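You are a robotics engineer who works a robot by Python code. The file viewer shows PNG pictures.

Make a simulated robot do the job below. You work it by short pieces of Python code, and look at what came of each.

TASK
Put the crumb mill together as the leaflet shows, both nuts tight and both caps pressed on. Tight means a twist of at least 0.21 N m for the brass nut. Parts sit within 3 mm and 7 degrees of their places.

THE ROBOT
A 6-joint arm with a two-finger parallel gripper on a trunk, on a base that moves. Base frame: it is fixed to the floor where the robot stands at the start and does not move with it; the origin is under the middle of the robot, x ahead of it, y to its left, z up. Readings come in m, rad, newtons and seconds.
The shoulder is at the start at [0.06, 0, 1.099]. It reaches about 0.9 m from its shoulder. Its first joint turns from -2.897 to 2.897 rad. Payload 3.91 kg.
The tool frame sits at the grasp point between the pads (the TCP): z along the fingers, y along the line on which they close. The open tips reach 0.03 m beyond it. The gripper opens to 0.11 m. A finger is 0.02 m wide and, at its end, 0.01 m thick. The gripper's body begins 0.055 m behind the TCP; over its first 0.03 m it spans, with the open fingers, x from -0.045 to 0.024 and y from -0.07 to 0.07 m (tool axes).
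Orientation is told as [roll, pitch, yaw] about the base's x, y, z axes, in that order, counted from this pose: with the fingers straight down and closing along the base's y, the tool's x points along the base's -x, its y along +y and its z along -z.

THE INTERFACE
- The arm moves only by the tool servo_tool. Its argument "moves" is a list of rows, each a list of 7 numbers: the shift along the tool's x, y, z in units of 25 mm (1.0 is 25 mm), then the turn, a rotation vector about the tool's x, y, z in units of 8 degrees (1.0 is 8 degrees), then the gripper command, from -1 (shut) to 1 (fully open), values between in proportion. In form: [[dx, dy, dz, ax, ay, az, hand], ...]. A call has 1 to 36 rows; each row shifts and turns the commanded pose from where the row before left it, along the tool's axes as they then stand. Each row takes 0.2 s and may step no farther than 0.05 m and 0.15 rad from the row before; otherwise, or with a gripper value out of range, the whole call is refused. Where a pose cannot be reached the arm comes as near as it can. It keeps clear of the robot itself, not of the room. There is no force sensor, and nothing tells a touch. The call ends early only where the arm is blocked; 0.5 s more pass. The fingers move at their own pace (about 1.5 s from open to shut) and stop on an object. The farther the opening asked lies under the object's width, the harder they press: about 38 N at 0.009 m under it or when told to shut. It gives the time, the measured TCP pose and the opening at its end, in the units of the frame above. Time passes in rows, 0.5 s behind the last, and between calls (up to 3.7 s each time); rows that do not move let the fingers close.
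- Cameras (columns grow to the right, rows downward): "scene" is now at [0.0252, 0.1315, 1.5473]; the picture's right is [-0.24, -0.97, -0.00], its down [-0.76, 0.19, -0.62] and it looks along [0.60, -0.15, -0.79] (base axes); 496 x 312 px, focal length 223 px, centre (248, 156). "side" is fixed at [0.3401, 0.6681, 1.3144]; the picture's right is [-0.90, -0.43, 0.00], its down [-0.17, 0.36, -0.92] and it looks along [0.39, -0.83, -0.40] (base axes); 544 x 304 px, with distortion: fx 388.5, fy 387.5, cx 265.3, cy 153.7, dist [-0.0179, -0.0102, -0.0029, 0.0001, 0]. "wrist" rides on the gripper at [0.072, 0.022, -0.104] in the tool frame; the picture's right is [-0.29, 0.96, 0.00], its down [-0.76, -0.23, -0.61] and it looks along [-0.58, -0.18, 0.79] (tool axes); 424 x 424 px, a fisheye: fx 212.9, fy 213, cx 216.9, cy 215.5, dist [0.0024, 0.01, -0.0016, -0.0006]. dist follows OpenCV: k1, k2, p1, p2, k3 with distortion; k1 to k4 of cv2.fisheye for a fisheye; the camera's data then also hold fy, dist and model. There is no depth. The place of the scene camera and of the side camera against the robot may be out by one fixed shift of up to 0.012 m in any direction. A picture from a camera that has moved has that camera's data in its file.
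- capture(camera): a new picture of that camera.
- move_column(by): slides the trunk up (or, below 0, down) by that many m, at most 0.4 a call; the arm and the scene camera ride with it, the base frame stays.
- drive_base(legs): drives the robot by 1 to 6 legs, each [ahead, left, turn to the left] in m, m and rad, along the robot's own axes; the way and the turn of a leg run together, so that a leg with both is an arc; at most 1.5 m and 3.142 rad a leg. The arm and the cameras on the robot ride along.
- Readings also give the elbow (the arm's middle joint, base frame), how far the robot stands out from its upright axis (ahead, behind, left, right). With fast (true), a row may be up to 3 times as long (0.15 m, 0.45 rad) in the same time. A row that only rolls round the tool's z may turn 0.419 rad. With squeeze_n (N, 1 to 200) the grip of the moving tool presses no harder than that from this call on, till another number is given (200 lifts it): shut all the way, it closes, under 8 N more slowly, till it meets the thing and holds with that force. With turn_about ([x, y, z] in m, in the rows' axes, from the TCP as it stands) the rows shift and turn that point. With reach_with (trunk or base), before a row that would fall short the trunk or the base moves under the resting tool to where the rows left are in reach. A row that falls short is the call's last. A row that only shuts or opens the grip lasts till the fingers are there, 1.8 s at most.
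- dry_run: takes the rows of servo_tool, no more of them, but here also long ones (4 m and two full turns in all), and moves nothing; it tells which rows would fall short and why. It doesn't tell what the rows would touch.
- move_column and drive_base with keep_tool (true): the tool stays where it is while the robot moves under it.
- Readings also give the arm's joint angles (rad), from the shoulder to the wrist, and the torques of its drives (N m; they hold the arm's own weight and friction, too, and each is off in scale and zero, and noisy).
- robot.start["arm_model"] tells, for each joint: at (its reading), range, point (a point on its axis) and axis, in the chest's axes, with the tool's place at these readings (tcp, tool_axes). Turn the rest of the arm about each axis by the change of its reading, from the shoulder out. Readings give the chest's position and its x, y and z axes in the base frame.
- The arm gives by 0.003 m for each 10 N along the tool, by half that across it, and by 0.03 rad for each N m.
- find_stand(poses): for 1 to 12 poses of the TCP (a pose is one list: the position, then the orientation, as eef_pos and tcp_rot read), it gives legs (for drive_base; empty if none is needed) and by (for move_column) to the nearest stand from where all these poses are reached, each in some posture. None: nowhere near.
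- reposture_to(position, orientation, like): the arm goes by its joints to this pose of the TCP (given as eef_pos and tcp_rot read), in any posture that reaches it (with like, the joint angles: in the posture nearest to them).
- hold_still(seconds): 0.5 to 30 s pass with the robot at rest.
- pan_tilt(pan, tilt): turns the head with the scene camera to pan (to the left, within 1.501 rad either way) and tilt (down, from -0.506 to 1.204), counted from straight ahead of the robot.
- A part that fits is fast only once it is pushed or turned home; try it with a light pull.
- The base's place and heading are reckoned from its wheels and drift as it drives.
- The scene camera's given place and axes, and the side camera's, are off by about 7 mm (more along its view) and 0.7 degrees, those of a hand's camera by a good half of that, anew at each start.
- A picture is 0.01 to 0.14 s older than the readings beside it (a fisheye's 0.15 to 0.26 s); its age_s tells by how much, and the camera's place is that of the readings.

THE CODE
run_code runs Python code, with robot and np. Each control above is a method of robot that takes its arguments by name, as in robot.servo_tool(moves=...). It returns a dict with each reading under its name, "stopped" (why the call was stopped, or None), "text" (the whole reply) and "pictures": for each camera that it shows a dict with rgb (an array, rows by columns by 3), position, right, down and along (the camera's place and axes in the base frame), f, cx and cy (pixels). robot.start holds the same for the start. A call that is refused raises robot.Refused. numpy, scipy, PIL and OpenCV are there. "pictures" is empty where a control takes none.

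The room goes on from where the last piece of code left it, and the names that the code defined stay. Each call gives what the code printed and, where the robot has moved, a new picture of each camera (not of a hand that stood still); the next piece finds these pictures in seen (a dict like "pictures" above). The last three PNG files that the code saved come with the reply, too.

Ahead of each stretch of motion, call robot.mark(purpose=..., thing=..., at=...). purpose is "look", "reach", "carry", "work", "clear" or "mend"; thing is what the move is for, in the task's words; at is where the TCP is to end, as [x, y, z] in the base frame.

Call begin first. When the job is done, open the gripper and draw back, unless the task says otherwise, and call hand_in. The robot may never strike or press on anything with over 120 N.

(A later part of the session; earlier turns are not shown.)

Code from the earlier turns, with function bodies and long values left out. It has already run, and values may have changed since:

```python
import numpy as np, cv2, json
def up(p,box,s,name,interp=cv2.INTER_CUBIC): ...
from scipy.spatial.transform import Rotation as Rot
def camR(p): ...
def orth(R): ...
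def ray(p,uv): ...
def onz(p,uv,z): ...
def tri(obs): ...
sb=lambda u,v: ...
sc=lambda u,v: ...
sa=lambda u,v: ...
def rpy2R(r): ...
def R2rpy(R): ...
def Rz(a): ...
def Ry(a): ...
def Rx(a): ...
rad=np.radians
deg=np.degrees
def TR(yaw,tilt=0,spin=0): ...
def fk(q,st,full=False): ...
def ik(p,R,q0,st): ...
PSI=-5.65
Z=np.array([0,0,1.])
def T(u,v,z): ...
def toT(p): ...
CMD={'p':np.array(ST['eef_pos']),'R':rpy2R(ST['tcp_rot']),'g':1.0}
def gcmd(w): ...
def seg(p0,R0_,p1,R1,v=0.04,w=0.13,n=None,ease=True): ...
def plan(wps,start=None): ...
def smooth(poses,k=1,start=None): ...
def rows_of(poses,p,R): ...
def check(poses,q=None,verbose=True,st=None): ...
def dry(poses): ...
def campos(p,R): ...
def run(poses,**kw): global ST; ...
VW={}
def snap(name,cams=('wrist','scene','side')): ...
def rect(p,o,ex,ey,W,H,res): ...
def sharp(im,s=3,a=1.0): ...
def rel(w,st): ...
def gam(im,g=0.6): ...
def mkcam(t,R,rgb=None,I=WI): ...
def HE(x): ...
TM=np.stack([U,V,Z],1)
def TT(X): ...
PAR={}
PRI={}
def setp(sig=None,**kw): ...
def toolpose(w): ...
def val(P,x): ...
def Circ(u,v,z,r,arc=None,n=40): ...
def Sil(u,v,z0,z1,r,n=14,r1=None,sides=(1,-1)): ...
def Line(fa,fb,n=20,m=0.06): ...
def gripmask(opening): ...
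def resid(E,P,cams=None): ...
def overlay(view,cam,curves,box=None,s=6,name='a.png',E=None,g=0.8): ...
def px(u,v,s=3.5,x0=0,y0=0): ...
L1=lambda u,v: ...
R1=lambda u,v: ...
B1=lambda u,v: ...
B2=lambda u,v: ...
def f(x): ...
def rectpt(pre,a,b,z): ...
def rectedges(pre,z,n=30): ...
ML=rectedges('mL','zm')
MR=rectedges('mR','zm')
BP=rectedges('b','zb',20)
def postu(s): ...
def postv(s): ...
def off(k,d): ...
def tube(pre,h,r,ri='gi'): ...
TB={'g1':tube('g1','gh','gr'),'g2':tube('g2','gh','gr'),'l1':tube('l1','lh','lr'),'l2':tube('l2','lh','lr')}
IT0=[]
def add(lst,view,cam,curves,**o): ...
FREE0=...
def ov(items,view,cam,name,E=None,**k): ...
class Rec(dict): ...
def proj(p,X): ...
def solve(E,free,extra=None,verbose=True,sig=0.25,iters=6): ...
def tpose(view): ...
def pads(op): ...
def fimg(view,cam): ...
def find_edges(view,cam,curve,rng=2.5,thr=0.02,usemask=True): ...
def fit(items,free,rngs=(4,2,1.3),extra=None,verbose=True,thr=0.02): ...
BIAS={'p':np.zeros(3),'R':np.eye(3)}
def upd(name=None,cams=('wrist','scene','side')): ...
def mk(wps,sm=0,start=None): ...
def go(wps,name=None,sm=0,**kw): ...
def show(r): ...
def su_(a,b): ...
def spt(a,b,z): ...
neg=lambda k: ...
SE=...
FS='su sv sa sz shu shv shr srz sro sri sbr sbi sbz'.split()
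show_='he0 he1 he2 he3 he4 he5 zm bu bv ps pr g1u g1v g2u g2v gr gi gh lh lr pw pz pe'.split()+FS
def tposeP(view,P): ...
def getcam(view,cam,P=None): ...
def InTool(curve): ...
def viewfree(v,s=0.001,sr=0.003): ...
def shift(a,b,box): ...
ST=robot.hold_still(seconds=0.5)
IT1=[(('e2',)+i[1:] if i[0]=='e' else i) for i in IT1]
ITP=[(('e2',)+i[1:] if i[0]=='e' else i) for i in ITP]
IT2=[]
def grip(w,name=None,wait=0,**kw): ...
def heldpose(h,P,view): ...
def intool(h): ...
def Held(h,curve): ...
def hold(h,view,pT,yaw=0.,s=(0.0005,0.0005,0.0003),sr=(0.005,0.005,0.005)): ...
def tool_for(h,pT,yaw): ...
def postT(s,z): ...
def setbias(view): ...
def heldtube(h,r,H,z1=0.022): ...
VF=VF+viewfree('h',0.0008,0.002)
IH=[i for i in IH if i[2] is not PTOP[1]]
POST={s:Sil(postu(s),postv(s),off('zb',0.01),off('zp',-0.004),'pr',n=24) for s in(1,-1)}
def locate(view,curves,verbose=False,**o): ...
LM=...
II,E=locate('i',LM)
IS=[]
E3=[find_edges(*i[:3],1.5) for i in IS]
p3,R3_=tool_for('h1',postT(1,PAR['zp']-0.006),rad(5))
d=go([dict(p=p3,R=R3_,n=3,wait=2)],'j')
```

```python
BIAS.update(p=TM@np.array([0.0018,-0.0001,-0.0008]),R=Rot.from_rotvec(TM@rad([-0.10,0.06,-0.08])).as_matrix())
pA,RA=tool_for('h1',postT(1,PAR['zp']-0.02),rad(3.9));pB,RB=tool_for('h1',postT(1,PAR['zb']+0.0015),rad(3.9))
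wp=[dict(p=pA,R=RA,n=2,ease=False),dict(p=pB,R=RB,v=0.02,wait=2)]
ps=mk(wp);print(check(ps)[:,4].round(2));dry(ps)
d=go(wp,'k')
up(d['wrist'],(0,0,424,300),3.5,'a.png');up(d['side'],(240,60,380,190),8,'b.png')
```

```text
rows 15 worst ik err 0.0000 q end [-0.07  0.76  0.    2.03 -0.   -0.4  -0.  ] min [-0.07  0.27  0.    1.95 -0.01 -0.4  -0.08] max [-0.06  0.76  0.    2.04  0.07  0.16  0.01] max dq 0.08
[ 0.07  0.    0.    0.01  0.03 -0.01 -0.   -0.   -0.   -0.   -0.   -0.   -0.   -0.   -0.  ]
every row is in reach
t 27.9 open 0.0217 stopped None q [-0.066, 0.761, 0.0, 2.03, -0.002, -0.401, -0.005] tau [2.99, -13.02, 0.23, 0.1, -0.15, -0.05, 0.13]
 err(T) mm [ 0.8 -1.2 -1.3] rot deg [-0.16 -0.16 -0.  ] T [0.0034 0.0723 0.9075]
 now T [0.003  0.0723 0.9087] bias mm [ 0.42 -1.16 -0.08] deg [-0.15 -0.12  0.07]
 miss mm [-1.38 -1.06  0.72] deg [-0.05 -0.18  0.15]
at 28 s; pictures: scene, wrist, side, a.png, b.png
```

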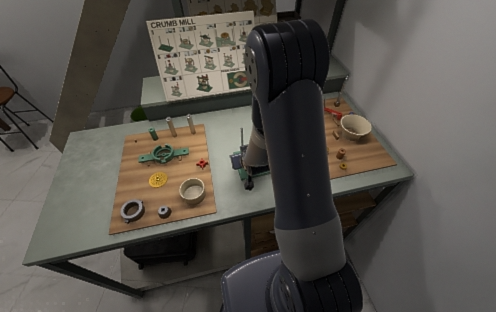

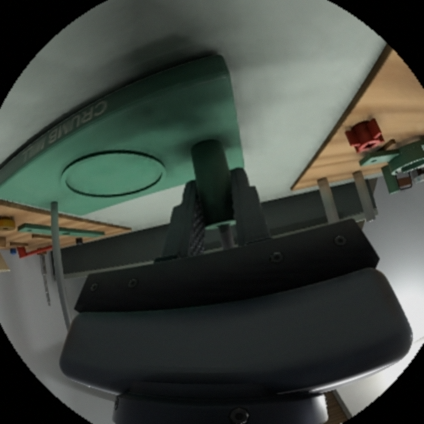

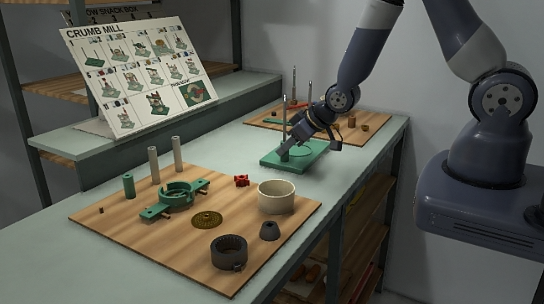

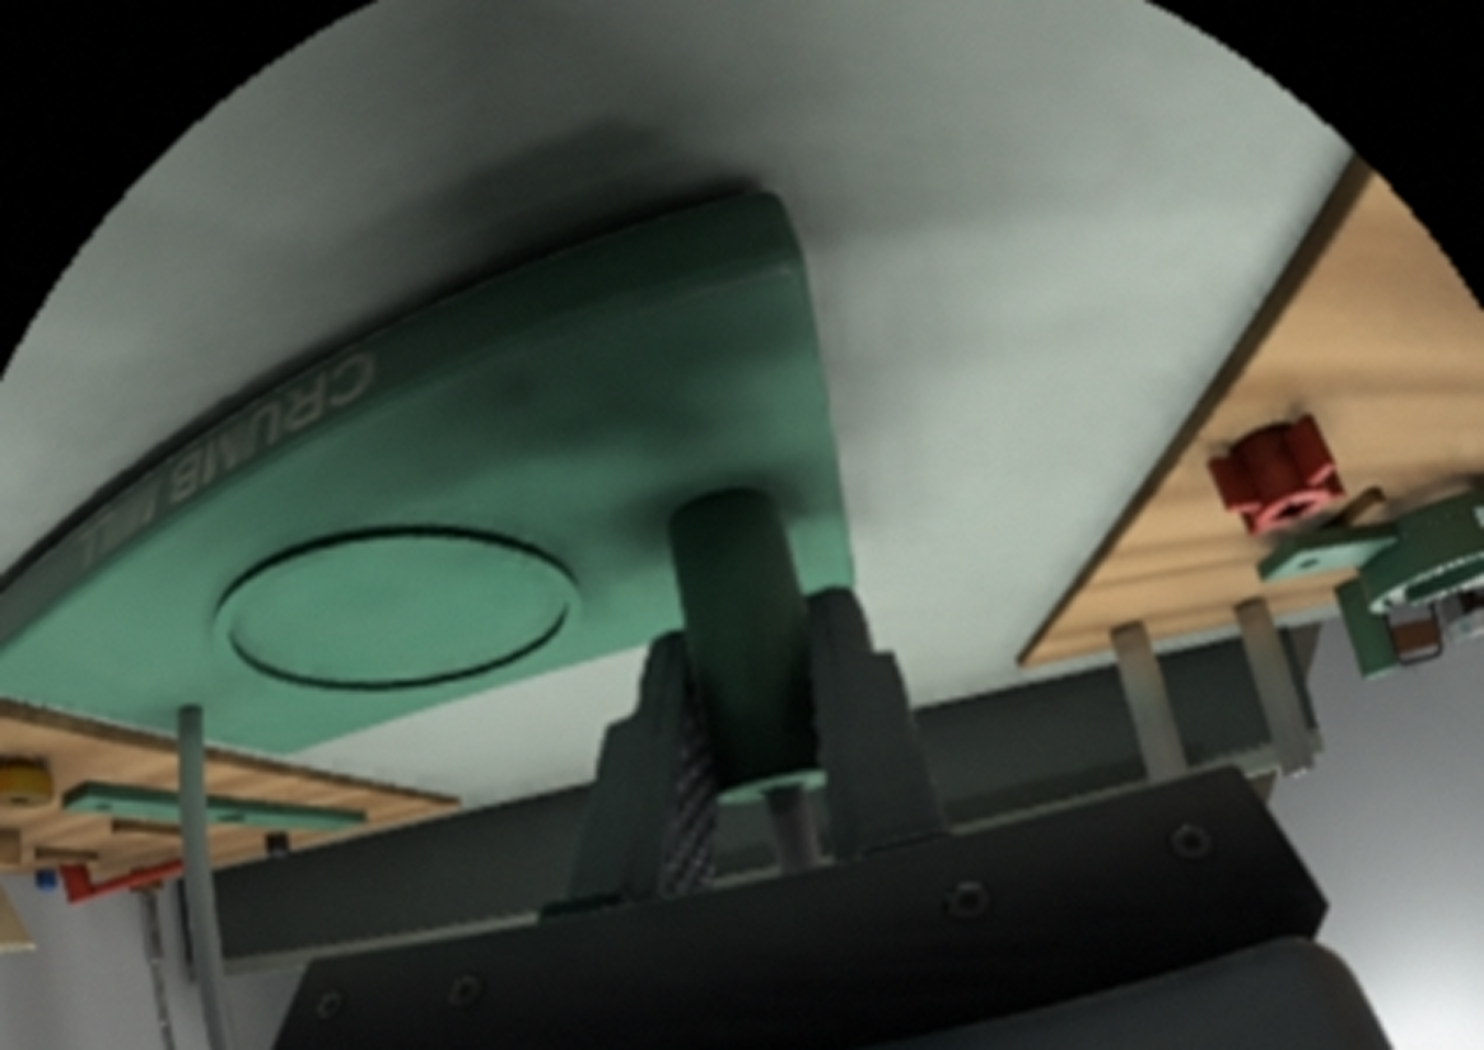

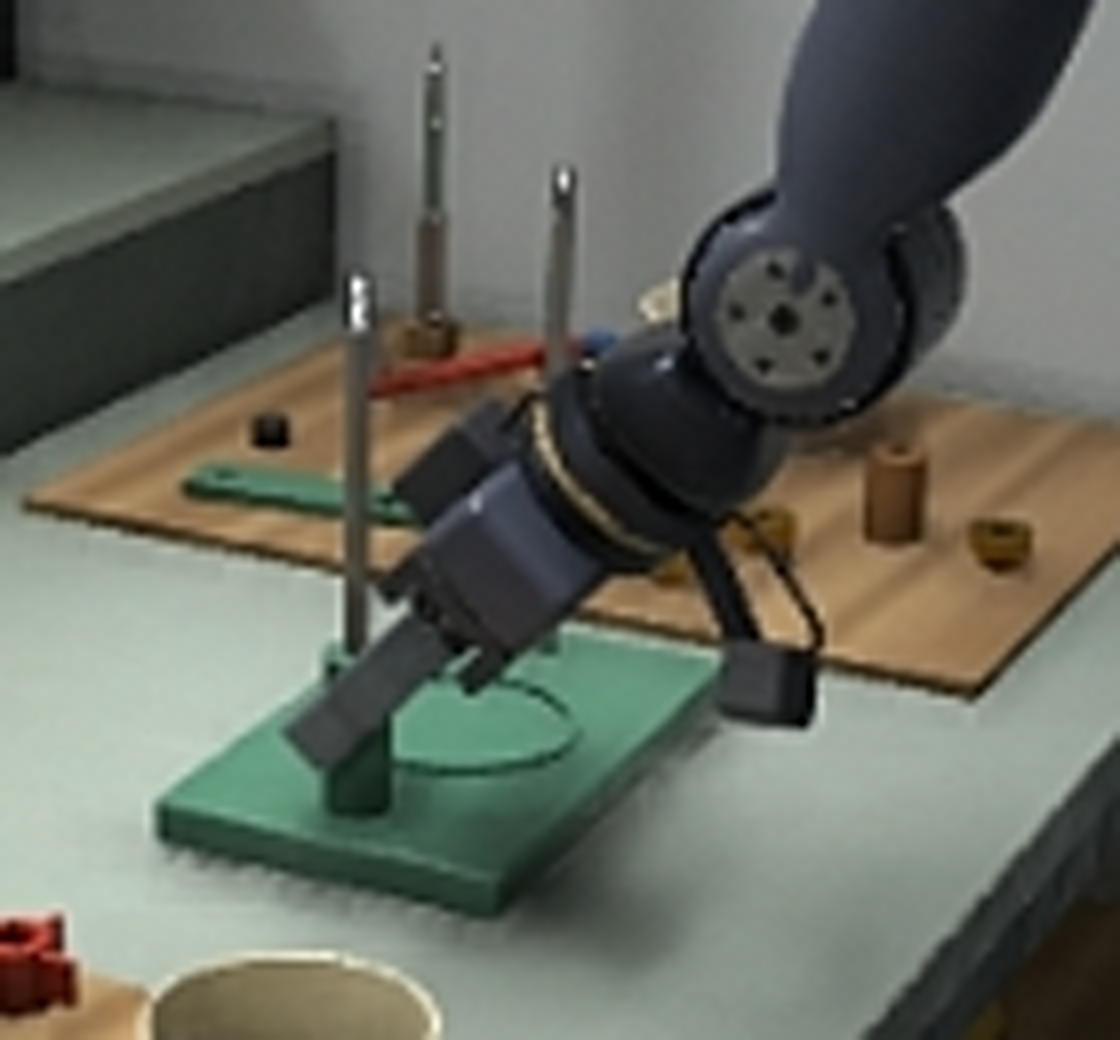

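```python
IK_,E=locate('k',[BP['far'],BP['left'],BP['near'],POST[-1],ML['far'],SE['hR'],TB['l1']['sil'],TB['l2']['sil']])
print('spacer - post mm',((heldpose('h1',PAR,'k')[0]-postT(1,PAR['zb']))*1000).round(2),'axis',heldpose('h1',PAR,'k')[1][:,2]);setbias('k')
print('in-hand shift px',shift(VW['i']['wrist']['rgb'],d['wrist']['rgb'],(205,216,220,226)))
print('base shift in side px',shift(VW['j']['side']['rgb'],d['side']['rgb'],(255,155,305,178)),shift(VW['s0']['side']['rgb'],d['side']['rgb'],(255,155,275,172)))
ov(IK_,'k','wrist','a.png',E)
```

```text
k.du=1.09(0.11)  k.dv=0.71(0.08)  k.dz=-1.03(0.13)  k.ru=0.06(0.61)  k.rv=-1.21(0.95)  k.rz=-0.95(0.42)
 res px: {'k:wr': (165, 0.21)}
spacer - post mm [-0.08 -0.38  1.23] axis [-0.0043  0.0008  1.    ]
 bias k [ 1.52 -0.46 -1.11] [-0.15 -0.19  0.01]
in-hand shift px [-0.105  -0.0087]
base shift in side px [-0.0922 -0.1403] [ 0.0335 -0.0131]
at 28 s; pictures: a.png
```

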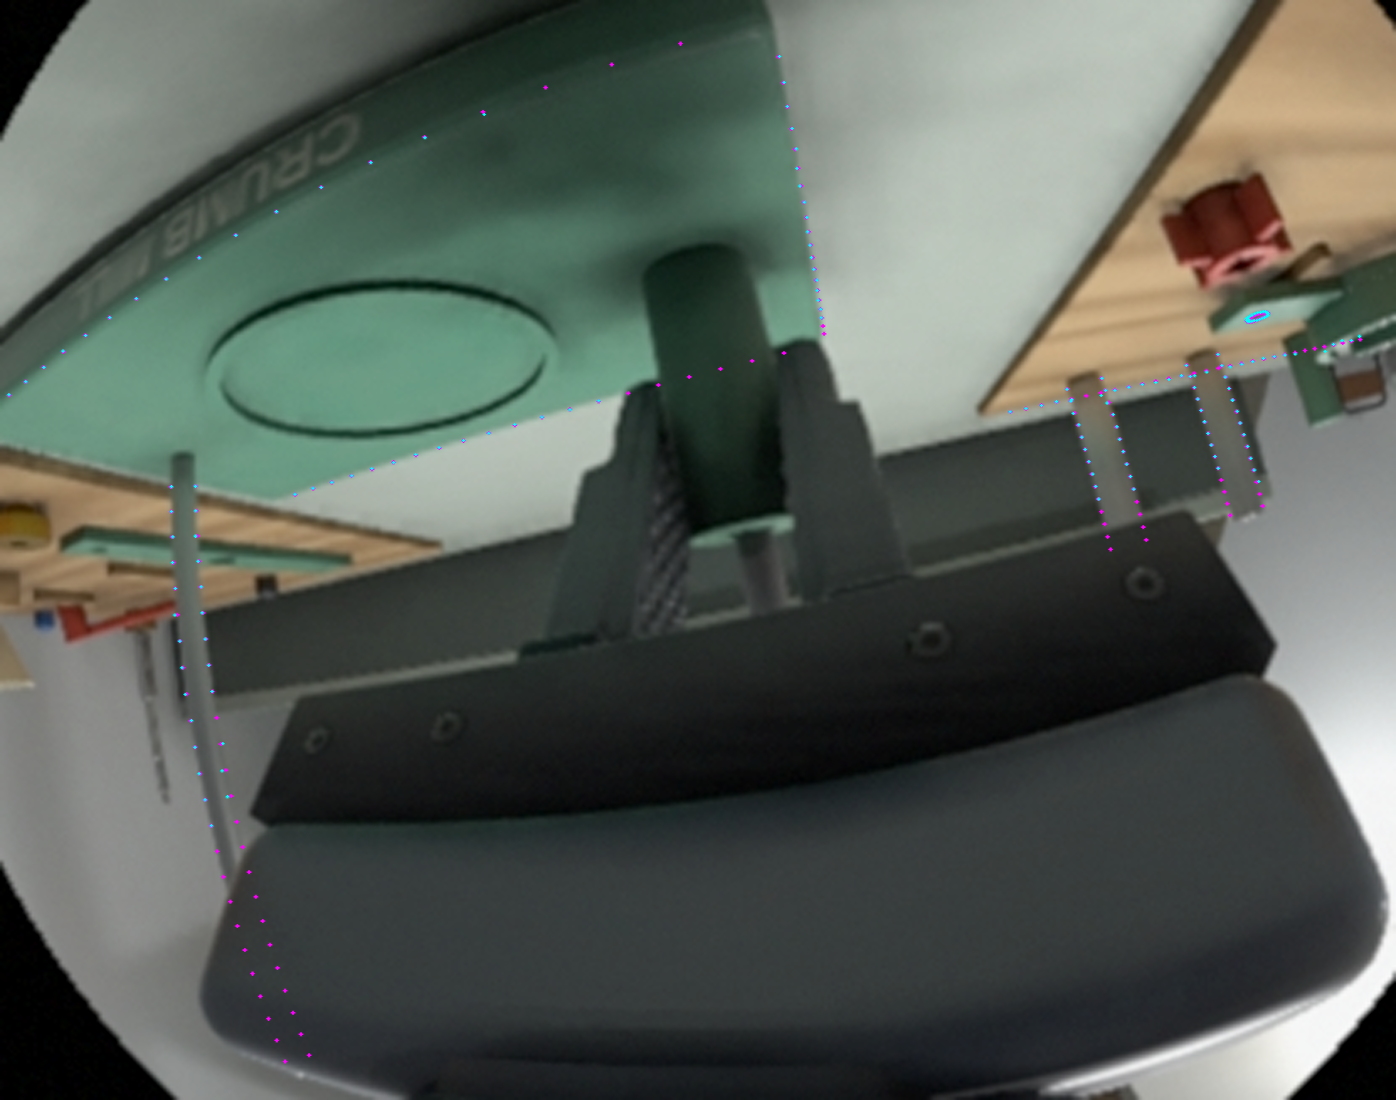

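```python
BS={}
def notebias(view):
    p,R=tposeP(view,PAR);c=VW[view]['cmd'];BS[view]=(toT(c['p']),TM.T@c['R'],p-toT(c['p']),Rot.from_matrix(R@(TM.T@c['R']).T).as_rotvec())
for v in('e2','f','h','i','j','k'): notebias(v);print(v,BS[v][0],(BS[v][2]*1000).round(2),deg(BS[v][3]).round(2))
def predbias(p,R):
    pT=toT(p);RT=TM.T@R;w=np.array([1/(0.03**2+np.sum((pT-b[0])**2)+(0.1*np.linalg.norm(Rot.from_matrix(RT@b[1].T).as_rotvec()))**2)**2 for b in BS.values()]);w/=w.sum()
    return TM@(w@np.array([b[2] for b in BS.values()])),Rot.from_rotvec(TM@(w@np.array([b[3] for b in BS.values()]))).as_matrix()
def usepred(p,R):
    b,r=predbias(p,R);BIAS.update(p=b,R=r)
J1T=np.array([-0.4534,0.0428])
def bearing(pT): return deg(np.arctan2(pT[1]-J1T[1],pT[0]-J1T[0]))
def inplane(ps,tiltf=None,sel=None):
    out=[]
    for i,(p,R,g) in enumerate(ps):
        if sel is None or sel(i,p,R):
            z=R[:,2];R=TR(PSI+bearing(toT(p))+0.15,deg(np.arccos(-z[2])))
        out.append((p,R,g))
    return out
def doit(ps,name=None,**kw):
    qs=check(ps,verbose=False)
    e=max(np.linalg.norm(fk(q,ST)[0]-p[0]) for q,p in zip(qs,ps))
    if e>0.003: check(ps);raise Exception('out of reach %.4f'%e)
    r=run(ps,**kw);return snap(name) if name else r
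Rg2=TR(PSI+8,43);cg2=T(PAR['g2u'],PAR['g2v'],PAR['zm']+0.037)
usepred(cg2,Rg2)
pA=CMD['p']-0.055*CMD['R'][:,2];pB=T(-0.035,0.18,1.0);pC=T(0.09,0.33,1.02)
ps=[(CMD['p'],CMD['R'],gcmd(0.05))]
ps+=mk([dict(p=pA+BIAS['p'],w=0.05,v=0.025),dict(p=pB,R=TR(PSI+bearing(toT(pB)),43),ease=False),dict(p=pC,R=TR(PSI+bearing(toT(pC)),43),ease=False),dict(p=cg2-0.075*Rg2[:,2]+0.01*Z,R=Rg2,ease=False),dict(p=cg2-0.015*Rg2[:,2],v=0.02,wait=2)],sm=1)
ps=inplane(ps,sel=lambda i,p,R:i>2 and toT(p)[0]<0.085)
qs=check(ps)
for (p,R,g),q in zip(ps,qs): print(toT(p).round(3),q.round(2))
```

```text
e2 [0.2042 0.4685 0.9364] [-1.26 -1.5  -1.83] [-0.01  0.14 -0.03]
f [0.235  0.4804 0.8964] [-0.51 -1.93 -2.07] [-0.02 -0.04 -0.09]
h [0.0044 0.0746 1.1031] [ 1.58  0.19 -0.04] [-0.04  0.05 -0.1 ]
i [0.0028 0.073  1.0941] [ 1.86  0.08 -0.53] [-0.08  0.07 -0.23]
j [0.0026 0.0731 1.0866] [ 1.96 -0.2  -1.01] [-0.17  0.05  0.08]
k [0.0026 0.0735 0.9088] [ 1.52 -0.46 -1.11] [-0.15 -0.19  0.01]
rows 24 worst ik err 0.0000 q end [-0.56  1.34  0.    0.65 -0.59  0.52  0.84] min [-0.58  0.45  0.    0.65 -0.66 -0.4  -0.03] max [-0.07  1.34  0.    2.15  0.03  0.52  0.93] max dq 0.61
[0.003 0.073 0.909] [-0.07  0.75  0.    2.03  0.   -0.4  -0.  ]
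[-0.01   0.073  0.922] [-0.07  0.7   0.    2.08 -0.   -0.39 -0.  ]
[-0.023  0.072  0.936] [-0.07  0.64  0.    2.12 -0.   -0.37 -0.  ]
[-0.032  0.078  0.949] [-0.08  0.58  0.    2.15 -0.01 -0.34  0.01]
[-0.035  0.099  0.962] [-0.13  0.53  0.    2.15 -0.01 -0.3   0.01]
[-0.035  0.126  0.975] [-0.2   0.5   0.    2.13 -0.01 -0.24  0.01]
[-0.034  0.154  0.989] [-0.26  0.46  0.    2.11 -0.01 -0.18  0.01]
[-0.028  0.182  1.   ] [-0.32  0.45  0.    2.06 -0.02 -0.12  0.02]
[-0.009  0.212  1.006] [-0.37  0.49  0.    1.97 -0.03 -0.06  0.03]
[0.016 0.242 1.01 ] [-0.4   0.54  0.    1.85 -0.58 -0.    0.58]
[0.041 0.272 1.014] [-0.44  0.6   0.    1.73  0.03  0.06 -0.03]
[0.066 0.302 1.018] [-0.47  0.66  0.    1.6   0.01  0.13 -0.01]
[0.091 0.328 1.017] [-0.49  0.73  0.    1.48 -0.13  0.19  0.15]
[0.116 0.348 1.004] [-0.52  0.82  0.    1.36 -0.35  0.23  0.43]
[0.141 0.365 0.986] [-0.55  0.92  0.    1.23 -0.55  0.3   0.7 ]
[0.165 0.381 0.969] [-0.57  1.02  0.    1.08 -0.64  0.39  0.85]
[0.186 0.394 0.953] [-0.58  1.11  0.    0.94 -0.66  0.47  0.92]
[0.197 0.399 0.942] [-0.58  1.17  0.    0.86 -0.65  0.5   0.93]
[0.206 0.4   0.93 ] [-0.58  1.21  0.    0.81 -0.64  0.5   0.91]
[0.215 0.401 0.918] [-0.57  1.26  0.    0.76 -0.63  0.51  0.89]
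[0.224 0.402 0.906] [-0.57  1.3   0.    0.7  -0.61  0.51  0.86]
[0.229 0.403 0.899] [-0.56  1.33  0.    0.66 -0.6   0.52  0.85]
[0.231 0.403 0.897] [-0.56  1.34  0.    0.65 -0.59  0.52  0.84]
[0.231 0.403 0.897] [-0.56  1.34  0.    0.65 -0.59  0.52  0.84]
at 28 s; pictures: none, as the robot has not moved
```

```python
def inplane(ps,sel=None):
    out=[]
    for i,(p,R,g) in enumerate(ps):
        if sel is None or sel(i,p,R):
            z=R[:,2];R=TR(PSI+bearing(toT(p))+0.05,deg(np.arccos(-z[2])))
        out.append((p,R,g))
    return out
ps=inplane(ps,sel=lambda i,p,R:i>2 and toT(p)[0]<0.085);print(check(ps)[:,4].round(2))
robot.mark(purpose='clear',thing='green spacer on the left post',at=list(ps[4][0]))
run(ps[:1])
robot.mark(purpose='reach',thing='second green spacer',at=list(ps[-1][0]))
d=doit(ps[1:],'l')
IL,E=locate('l',[ML['far'],ML['left'],TB['g2']['sil'],TB['g2']['bot'],TB['l1']['sil'],TB['l2']['sil']])
p,R=tposeP('l',PAR);print('spacer axis in tool',R.T@(np.array([PAR['g2u'],PAR['g2v'],PAR['zm']+0.037])-p));notebias('l');setbias('l')
ov(IL,'l','wrist','a.png',E)
```

```text
rows 24 worst ik err 0.0000 q end [-0.56  1.34  0.    0.65 -0.59  0.52  0.84] min [-0.58  0.45  0.    0.65 -0.66 -0.4  -0.  ] max [-0.07  1.34  0.    2.15  0.    0.52  0.93] max dq 0.28
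[ 0.   -0.   -0.   -0.01 -0.01 -0.01 -0.01 -0.01 -0.01 -0.1   0.    0.   -0.13 -0.35 -0.55 -0.64 -0.66 -0.65 -0.64 -0.63 -0.61 -0.6  -0.59 -0.59]
t 28.7 open 0.0496 stopped None q [-0.065, 0.757, 0.0, 2.033, -0.005, -0.403, -0.003] tau [1.55, -14.62, 0.2, -2.81, -0.26, -0.83, 0.17]
 err(T) mm [-1.  -2.4 -1.3] rot deg [-0.07  0.01  0.19] T [0.0016 0.071  0.9075]
t 34.2 open 0.0496 stopped None q [-0.559, 1.344, 0.0, 0.644, -0.581, 0.525, 0.829] tau [1.78, -25.53, 0.29, -7.1, -0.6, -0.59, 0.23]
 err(T) mm [-0.4 -1.2 -2.2] rot deg [-0.15  0.22  0.04] T [0.2305 0.402  0.8948]
l.du=-0.50(0.16)  l.dv=-0.61(0.07)  l.dz=-1.66(0.09)  l.ru=-1.26(0.70)  l.rv=-1.04(1.21)  l.rz=-0.35(1.12)
 res px: {'l:wr': (115, 0.18)}
spacer axis in tool [-0.0006  0.0002  0.0132]
 bias l [ 0.09 -1.81 -3.68] [-0.23  0.25  0.04]
at 34 s; pictures: scene, wrist, side, a.png
```

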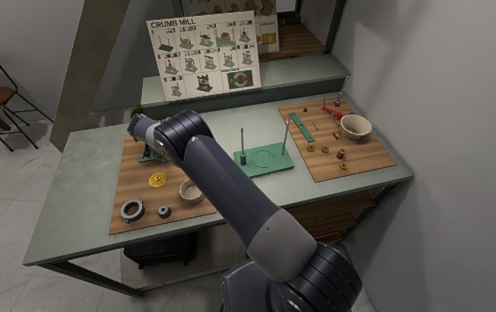

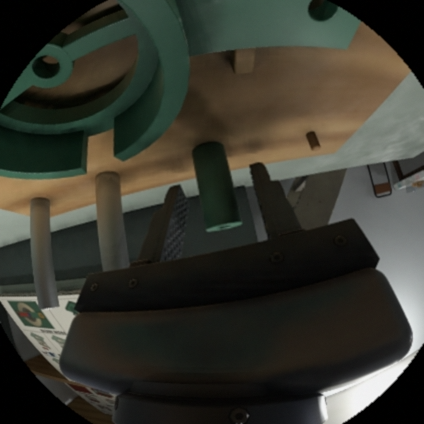

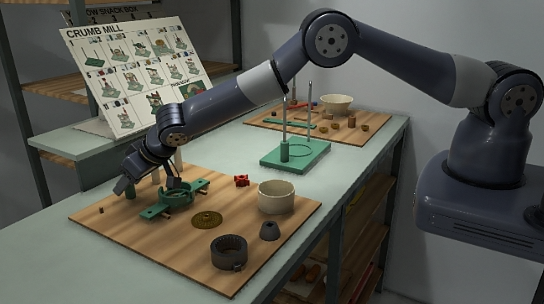

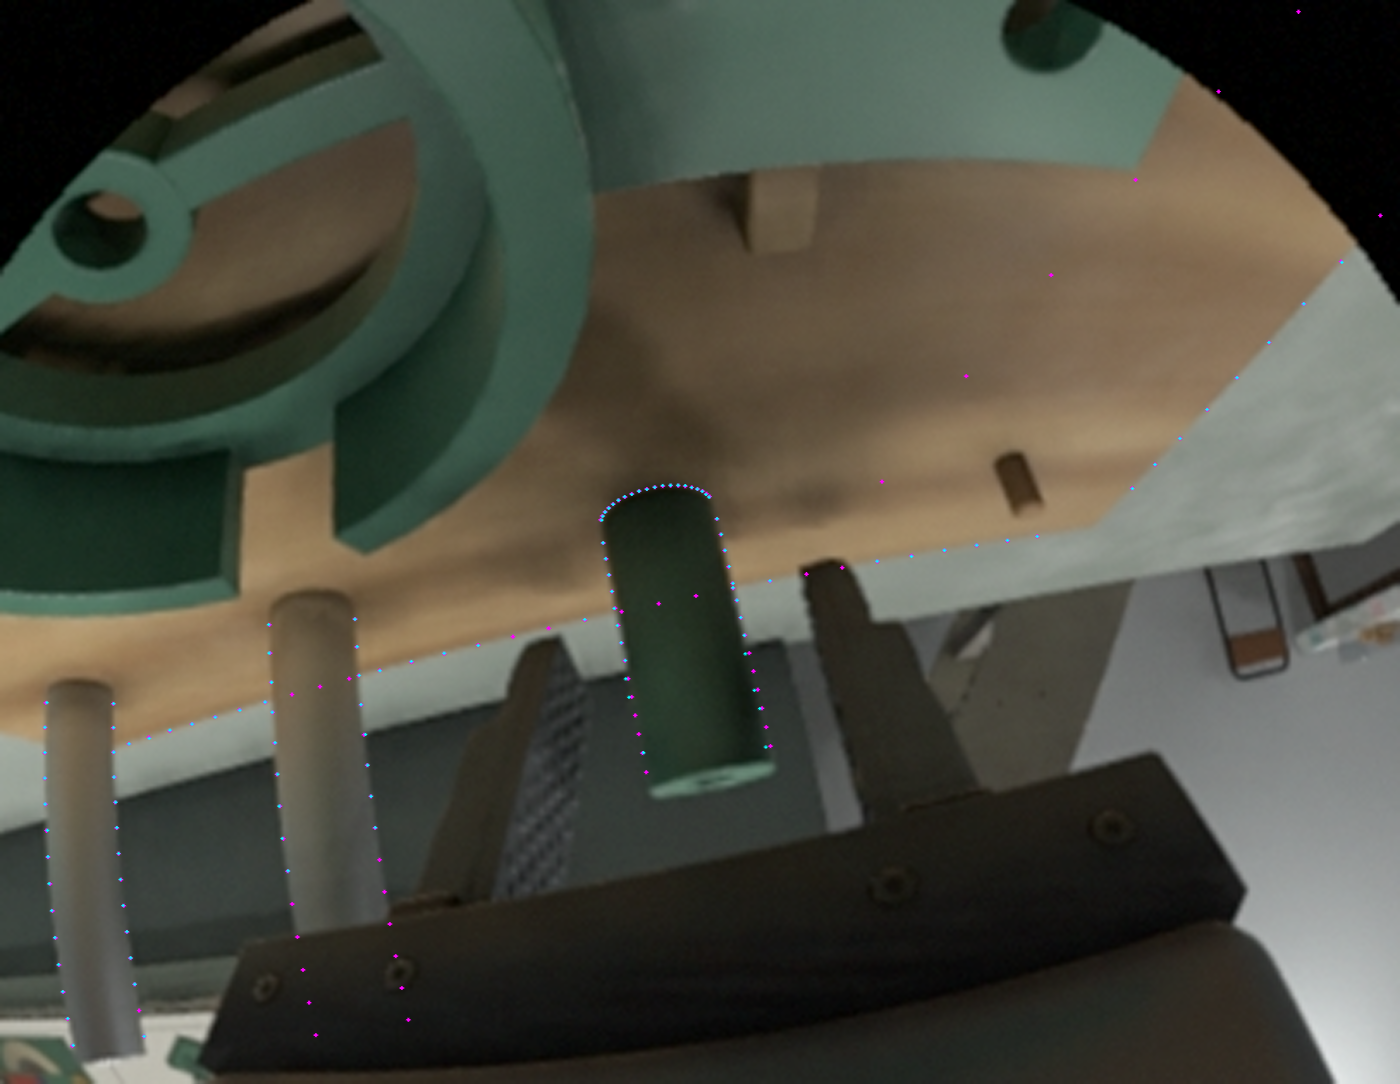

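```python
def grip(w,name=None,wait=0,**kw):
    r=run([(CMD['p'],CMD['R'],gcmd(w))]*(1+wait),**kw);return snap(name) if name else r
d=grip(0,'m')
setp(g2u2=PAR['g2u'],g2v2=PAR['g2v'])
IG=[];add(IG,'m','wrist',[ML['far'],ML['left'],TB['l1']['sil'],TB['l2']['sil']])
add(IG,'m','wrist',[Sil('g2u2','g2v2',off('zm',0.003),off('zm',0.022),'gr'),Circ('g2u2','g2v2','zm','gr','near')],mask=False,thr=0.01)
for k in('g2u2','g2v2'): PRI[k]=(PAR[k],0.0004)
E=fit(IG,viewfree('m',0.0015)+['g2u2','g2v2'],rngs=(4,2,1.3));print(PAR['g2u'],PAR['g2v'])
HK=hold('h2','m',[PAR['g2u2'],PAR['g2v2'],PAR['zm']],rad(8))
setbias('l')
ps=mk([dict(p=tool_for('h2',[PAR['g2u'],PAR['g2v'],PAR['zm']+0.035],rad(8))[0],v=0.02)])
st=dict(p=ps[-1][0],R=ps[-1][1],g=-1);setbias('h')
hd=bearing(postT(-1,0))+0.05;print(hd)
w_=[tool_for('h2',[0.20,0.38,1.0],rad(12)),tool_for('h2',[0.10,0.2,1.075],rad(10)),tool_for('h2',[0.035,-0.02,1.075],rad(-8)),tool_for('h2',postT(-1,PAR['zp']+0.004),rad(hd))]
ps+=mk([dict(p=p,R=R,ease=False) for p,R in w_[:-1]]+[dict(p=w_[-1][0],R=w_[-1][1],v=0.025,wait=2)],sm=1,start=st)
check(ps)
robot.mark(purpose='carry',thing='green spacer onto the right post',at=list(tool_for('h2',postT(-1,PAR['zb']),rad(hd))[0]))
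d=doit(ps,'n')
POSTU={s:Sil(postu(s),postv(s),off('zb',0.075),off('zp',-0.004),'pr',n=20) for s in(1,-1)}
LM2=[BP['far'],BP['left'],BP['right'],POSTU[1],POST[-1],ML['far'],MR['far'],MR['right']]+[TB[k]['sil'] for k in('l1','l2')]+[TB['nA']['hole'],TB['nB']['hole']]
IN,E=locate('n',LM2);notebias('n');setbias('n')
print('spacer - post mm',((heldpose('h2',PAR,'n')[0]-postT(-1,PAR['zp']))*1000).round(2),'axis',heldpose('h2',PAR,'n')[1][:,2])
overlay('n','wrist',LM2+heldtube('h2','gr','gh'),box=(0,0,424,260),s=3.5,name='a.png',E=E)
overlay('n','wrist',heldtube('h2','gr','gh')+[POST[-1]],box=(165,95,265,240),s=8,name='b.png')
```

```text
t 35.0 open 0.0227 stopped None q [-0.557, 1.34, 0.0, 0.651, -0.579, 0.517, 0.831] tau [1.27, -24.42, 0.29, -6.53, -0.57, -0.54, 0.28]
 err(T) mm [-0.1 -2.2 -1.1] rot deg [ 0.1   0.29 -0.01] T [0.2308 0.4011 0.8959]
m.du=0.35(0.25)  m.dv=0.93(0.16)  m.dz=0.12(0.10)  m.ru=-1.90(0.85)  m.rv=-1.38(1.46)  m.rz=-0.47(1.45)  g2u2=240.14(0.24)  g2v2=402.29(0.15)
 res px: {'m:wr': (124, 0.19)}
0.24025770127113408 0.4029022143634409
held h2 origin in tool [ 0.0254 -0.0002  0.0414]
 bias l [ 0.09 -1.81 -3.68] [-0.23  0.25  0.04]
 bias h [ 1.58  0.19 -0.04] [-0.04  0.05 -0.1 ]
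-15.276833832973558
rows 25 worst ik err 0.0000 q end [ 0.27  0.28  0.    1.87  0.05  0.24 -0.06] min [-0.56  0.25  0.    0.65 -0.57  0.24 -0.06] max [0.27 1.32 0.   1.87 0.05 0.56 0.82] max dq 0.12
t 40.7 open 0.0227 stopped None q [0.269, 0.29, 0.0, 1.862, 0.017, 0.246, -0.026] tau [1.45, -10.06, 0.33, -6.96, -0.34, -1.08, 0.26]
 err(T) mm [ 0.9 -1.4 -0.9] rot deg [-0.22  0.41  0.04] T [ 0.0076 -0.0854  1.0952]
n.du=0.81(0.22)  n.dv=1.81(0.14)  n.dz=-0.06(0.25)  n.ru=-3.23(0.53)  n.rv=-0.97(0.91)  n.rz=-1.16(0.49)
 res px: {'n:wr': (191, 0.2)}
 bias n [0.77 0.19 0.63] [-0.49  0.3   0.01]
spacer - post mm [-1.02 -0.36  4.65] axis [0.0043 0.0079 1.    ]
at 41 s; pictures: scene, wrist, side, a.png, b.png
```

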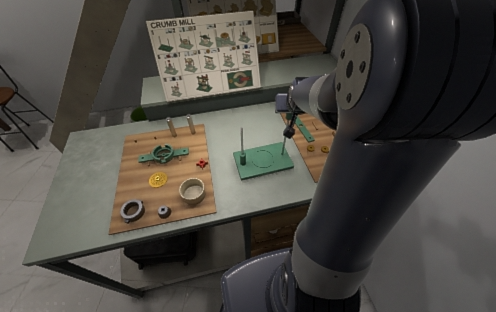

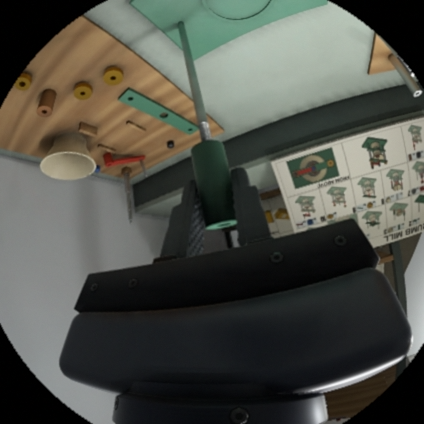

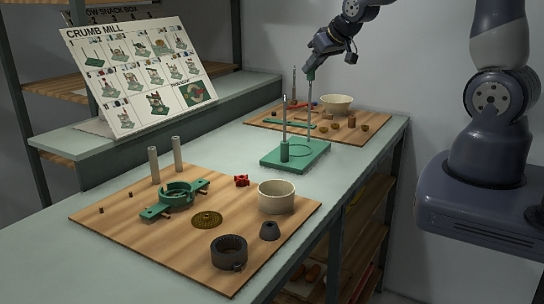

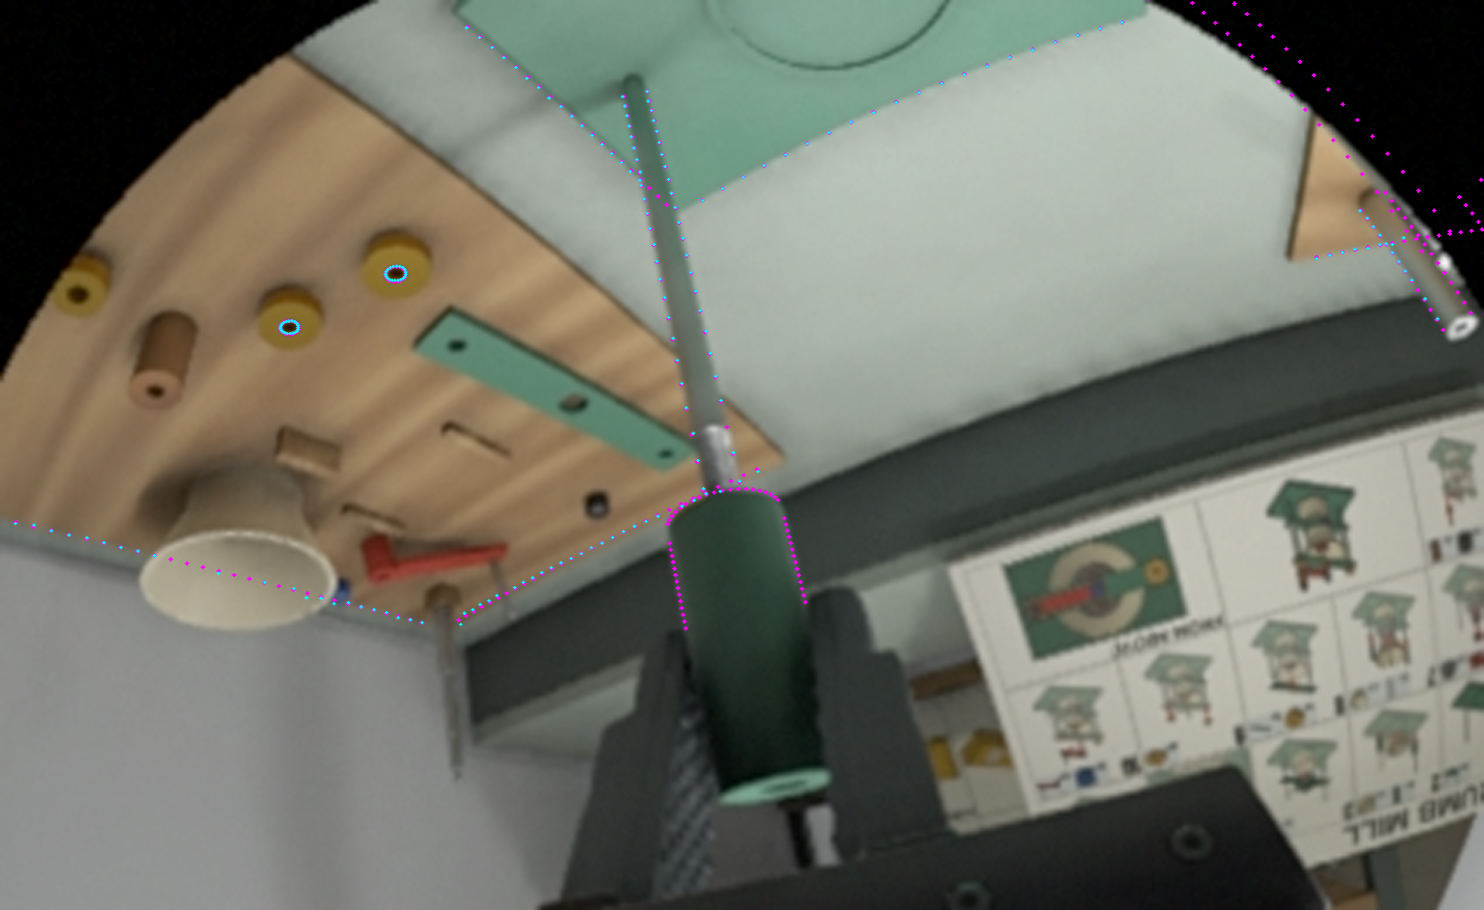

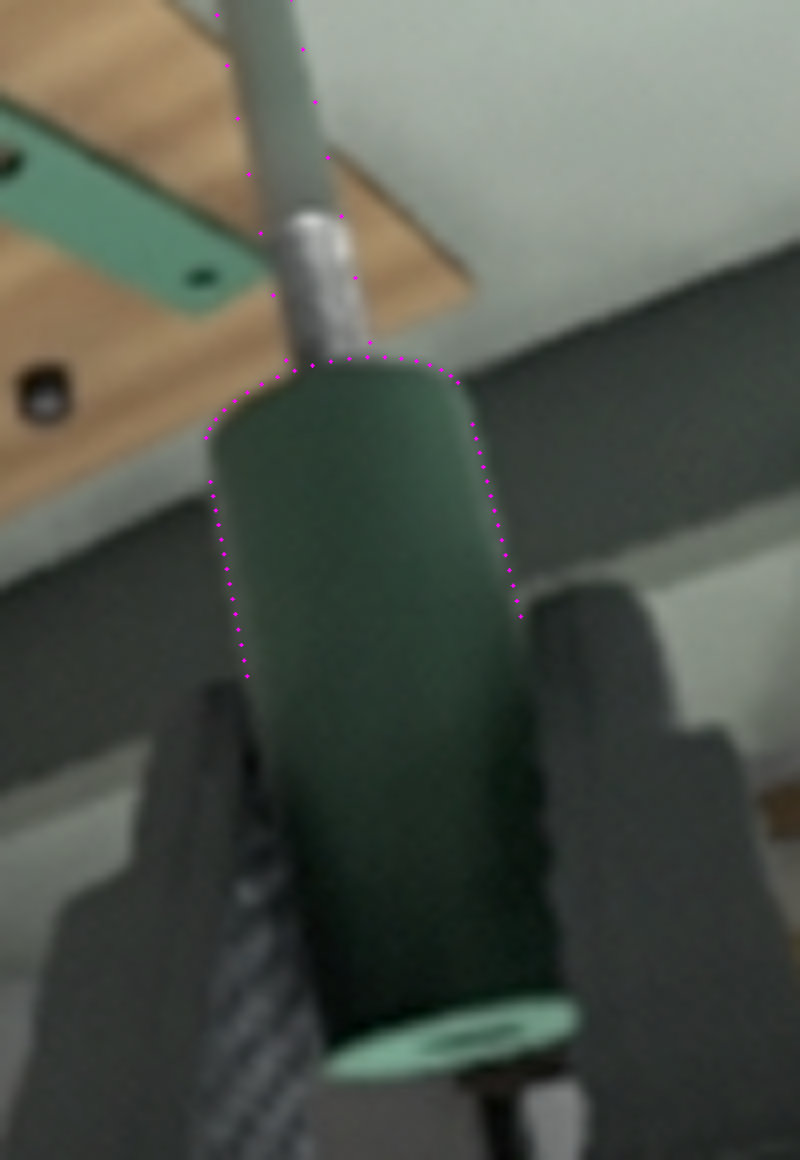

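```python
VF=VF+viewfree('n',0.001,0.002)+viewfree('i',0.001,0.002)+viewfree('k',0.001,0.002)+viewfree('l',0.001,0.002)
IALL=IT0+ITP+IT1+IT2+IH+II+IK_+IL+IN
FALL=FREE0+['pw','pz','pe']+FS
E=fit(IALL,FALL+VF,rngs=(2,1.3),verbose=show_[:20]+['zp','zb','ba']+viewfree('n'))
E=fit(IG,viewfree('m',0.0015)+['g2u2','g2v2'],rngs=(2,1.3),verbose=False)
HK=hold('h2','m',[PAR['g2u2'],PAR['g2v2'],PAR['zm']],rad(8))
print('spacer - post mm',((heldpose('h2',PAR,'n')[0]-postT(-1,PAR['zp']))*1000).round(2),'axis',heldpose('h2',PAR,'n')[1][:,2])
IS=[];add(IS,'n','side',[Held('h2',Sil(0,0,0.002,0.014,'gr')),POST[-1]])
E3=[find_edges(*i[:3],1.5) for i in IS];print([ (np.median(r[:len(r)//2]).round(2),np.median(r[len(r)//2:]).round(2)) for r in resid(E3,PAR)])
ov(IS,'n','side','c.png',E3,box=(290,50,330,115),s=16)
```

```text
he0=1.87(0.82)  he1=0.17(0.20)  he2=-0.61(0.89)  he3=-9.53(1.00)  he4=-2.75(1.22)  he5=5.68(0.69)  zm=847.06(0.99)  bu=15.15(0.94)  bv=-7.16(0.41)  ba=25.52(1.46)  zb=858.81(1.00)  pr=3.95(0.04)  ps=80.15(0.12)  g1u=242.45(1.02)  g1v=482.92(0.53)  g2u=240.46(1.01)  g2v=402.92(0.46)  gh=56.15(0.14)  lh=96.00(0.27)  gr=11.94(0.04)  lr=9.97(0.04)  gi=4.59(0.07)  n.du=0.28(0.50)  n.dv=0.71(0.50)  n.dz=0.19(0.43)  n.ru=-1.83(0.96)  n.rv=-1.16(1.30)  n.rz=-0.03(1.08)
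 res px: {'d:wr': (602, 0.19), 'a:wr': (379, 0.17), 's1:wr': (160, 0.2), 's1:sc': (456, 0.21), 's0:si': (626, 0.21), 'b:wr': (52, 0.22), 'c:wr': (52, 0.19), 'e2:wr': (379, 0.17), 'f:wr': (152, 0.23), 'h:wr': (359, 0.15), 'i:wr': (359, 0.15), 'k:wr': (166, 0.2), 'l:wr': (118, 0.17), 'n:wr': (190, 0.16)}
held h2 origin in tool [ 0.0253 -0.0002  0.0417]
spacer - post mm [-0.98 -0.47  4.76] axis [0.0042 0.0065 1.    ]
[(np.float64(0.32), np.float64(0.17)), (np.float64(-0.14), np.float64(0.11))]
at 41 s; pictures: c.png
```

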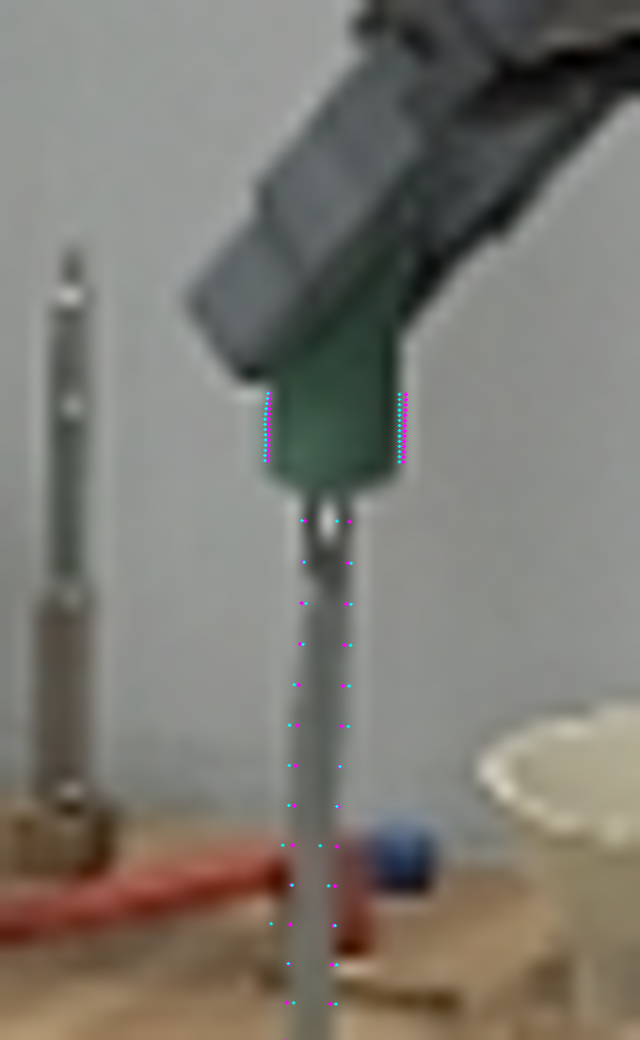

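```python
setbias('n');notebias('n')
o_=np.array([-0.0002,0,0])
pA,RA=tool_for('h2',postT(-1,PAR['zp']+0.002)+o_,rad(hd));pB,RB=tool_for('h2',postT(-1,PAR['zp']-0.006)+o_,rad(hd))
d=doit(mk([dict(p=pA,R=RA,n=2),dict(p=pB,R=RB,n=3,wait=2)]),'o')
IO,E=locate('o',LM2);setbias('o')
print('spacer - post mm',((heldpose('h2',PAR,'o')[0]-postT(-1,PAR['zp']))*1000).round(2),'axis',heldpose('h2',PAR,'o')[1][:,2])
print('in-hand shift px',shift(VW['n']['wrist']['rgb'],d['wrist']['rgb'],(205,216,236,226)))
```

```text
bias n [ 0.24 -0.92  0.87] [-0.41  0.28  0.07]
t 42.2 open 0.0227 stopped None q [0.272, 0.309, 0.0, 1.883, 0.063, 0.199, -0.066] tau [1.82, -11.14, 0.05, -6.83, -0.28, -0.98, 0.25]
 err(T) mm [ 0.5 -1.6 -1. ] rot deg [-0.36  0.18  0.17] T [ 0.0078 -0.0853  1.0843]
o.du=0.51(0.21)  o.dv=-0.17(0.14)  o.dz=-0.38(0.23)  o.ru=-2.37(0.53)  o.rv=-1.74(0.90)  o.rz=0.31(0.48)
 res px: {'o:wr': (185, 0.14)}
 bias o [-0.13 -0.27  0.25] [-0.44  0.02  0.23]
spacer - post mm [-0.34  0.65 -6.58] axis [-0.0045  0.0005  1.    ]
in-hand shift px [0.0109 0.0046]
at 42 s; pictures: scene, wrist, side
```

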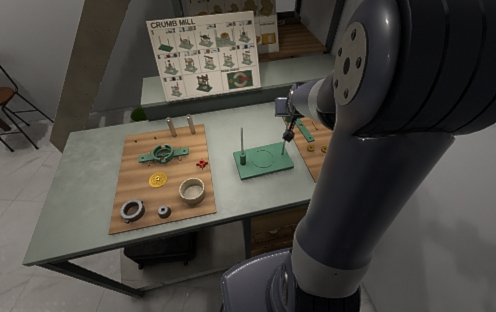

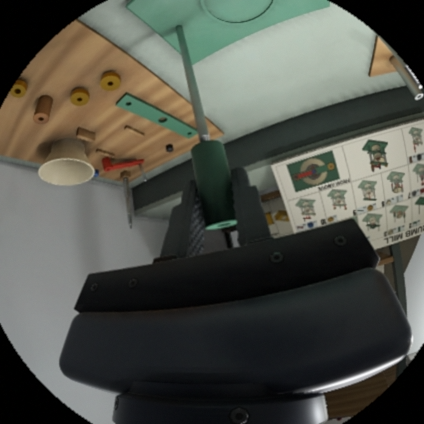

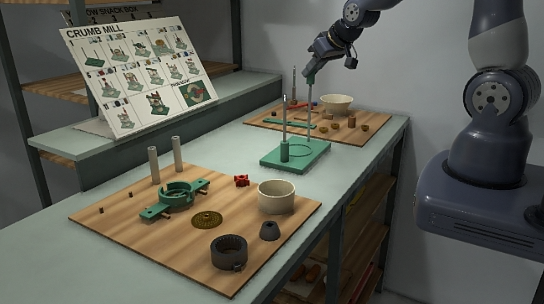

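```python
for v in('n','o'):
    p,R=tposeP(v,PAR);q,e=ik(TT(p),TM@R,VW[v]['st']['joint angles'],VW[v]['st']);print(q.round(3),VW[v]['st']['joint angles'])
BIAS.update(p=TM@np.array([0.0000,-0.0005,-0.0002]),R=Rot.from_rotvec(TM@rad([-0.42,0.12,0.15])).as_matrix())
def oop(hd_,h,pT):
    p,R=tool_for(h,pT,rad(hd_));q,e=ik(p,R,ST['joint angles'],ST);return np.sin(q[4])*np.sin(q[5])
for h_ in(hd-0.6,hd-0.3,hd): print(h_,oop(h_,'h2',postT(-1,1.03)))
```

```text
[ 0.269  0.285  0.     1.865  0.016  0.246 -0.025] [0.269, 0.29, 0.0, 1.862, 0.017, 0.246, -0.026]
[ 0.271  0.307  0.     1.885  0.057  0.198 -0.061] [0.272, 0.309, 0.0, 1.883, 0.063, 0.199, -0.066]
-15.876833832973558 -0.0016041674729457976
-15.57683383297356 0.0035250491571050496
-15.276833832973558 0.008653880913132702
at 42 s; pictures: none, as the robot has not moved
```

```python
hd2=-15.85
pA,RA=tool_for('h2',postT(-1,PAR['zp']-0.02),rad(hd2));pB,RB=tool_for('h2',postT(-1,PAR['zb']+0.001),rad(hd2))
ps=mk([dict(p=pA,R=RA,n=2,ease=False),dict(p=pB,R=RB,v=0.02,wait=2)])
r=run(ps);d=snap('p')
IP_,E=locate('p',[BP['far'],BP['right'],BP['near'],MR['far'],MR['right'],TB['nA']['sil'],TB['nB']['sil'],TB['k']['sil']])
print('spacer - post mm',((heldpose('h2',PAR,'p')[0]-postT(-1,PAR['zb']))*1000).round(2),'axis',heldpose('h2',PAR,'p')[1][:,2]);setbias('p');notebias('p')
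ov(IP_,'p','wrist','a.png',E,box=(0,0,424,300),s=3.5)
```

```text
t 45.3 open 0.0227 stopped None q [0.267, 0.778, 0.0, 1.958, 0.002, -0.337, 0.009] tau [2.8, -16.02, 0.27, -3.98, -0.25, -1.16, 0.19]
 err(T) mm [-0.6 -0.5 -0.7] rot deg [-0.14  0.41 -0.07] T [ 0.0072 -0.0846  0.9071]
p.du=-1.37(0.14)  p.dv=-0.85(0.23)  p.dz=0.96(0.18)  p.ru=2.25(0.51)  p.rv=-2.73(1.18)  p.rz=7.46(0.64)
 res px: {'p:wr': (135, 0.4)}
spacer - post mm [-1.83 -0.66  1.88] axis [ 0.0008 -0.0062  1.    ]
 bias p [-1.8  -1.48  0.7 ] [-0.07  0.17  0.29]
at 45 s; pictures: scene, wrist, side, a.png
```

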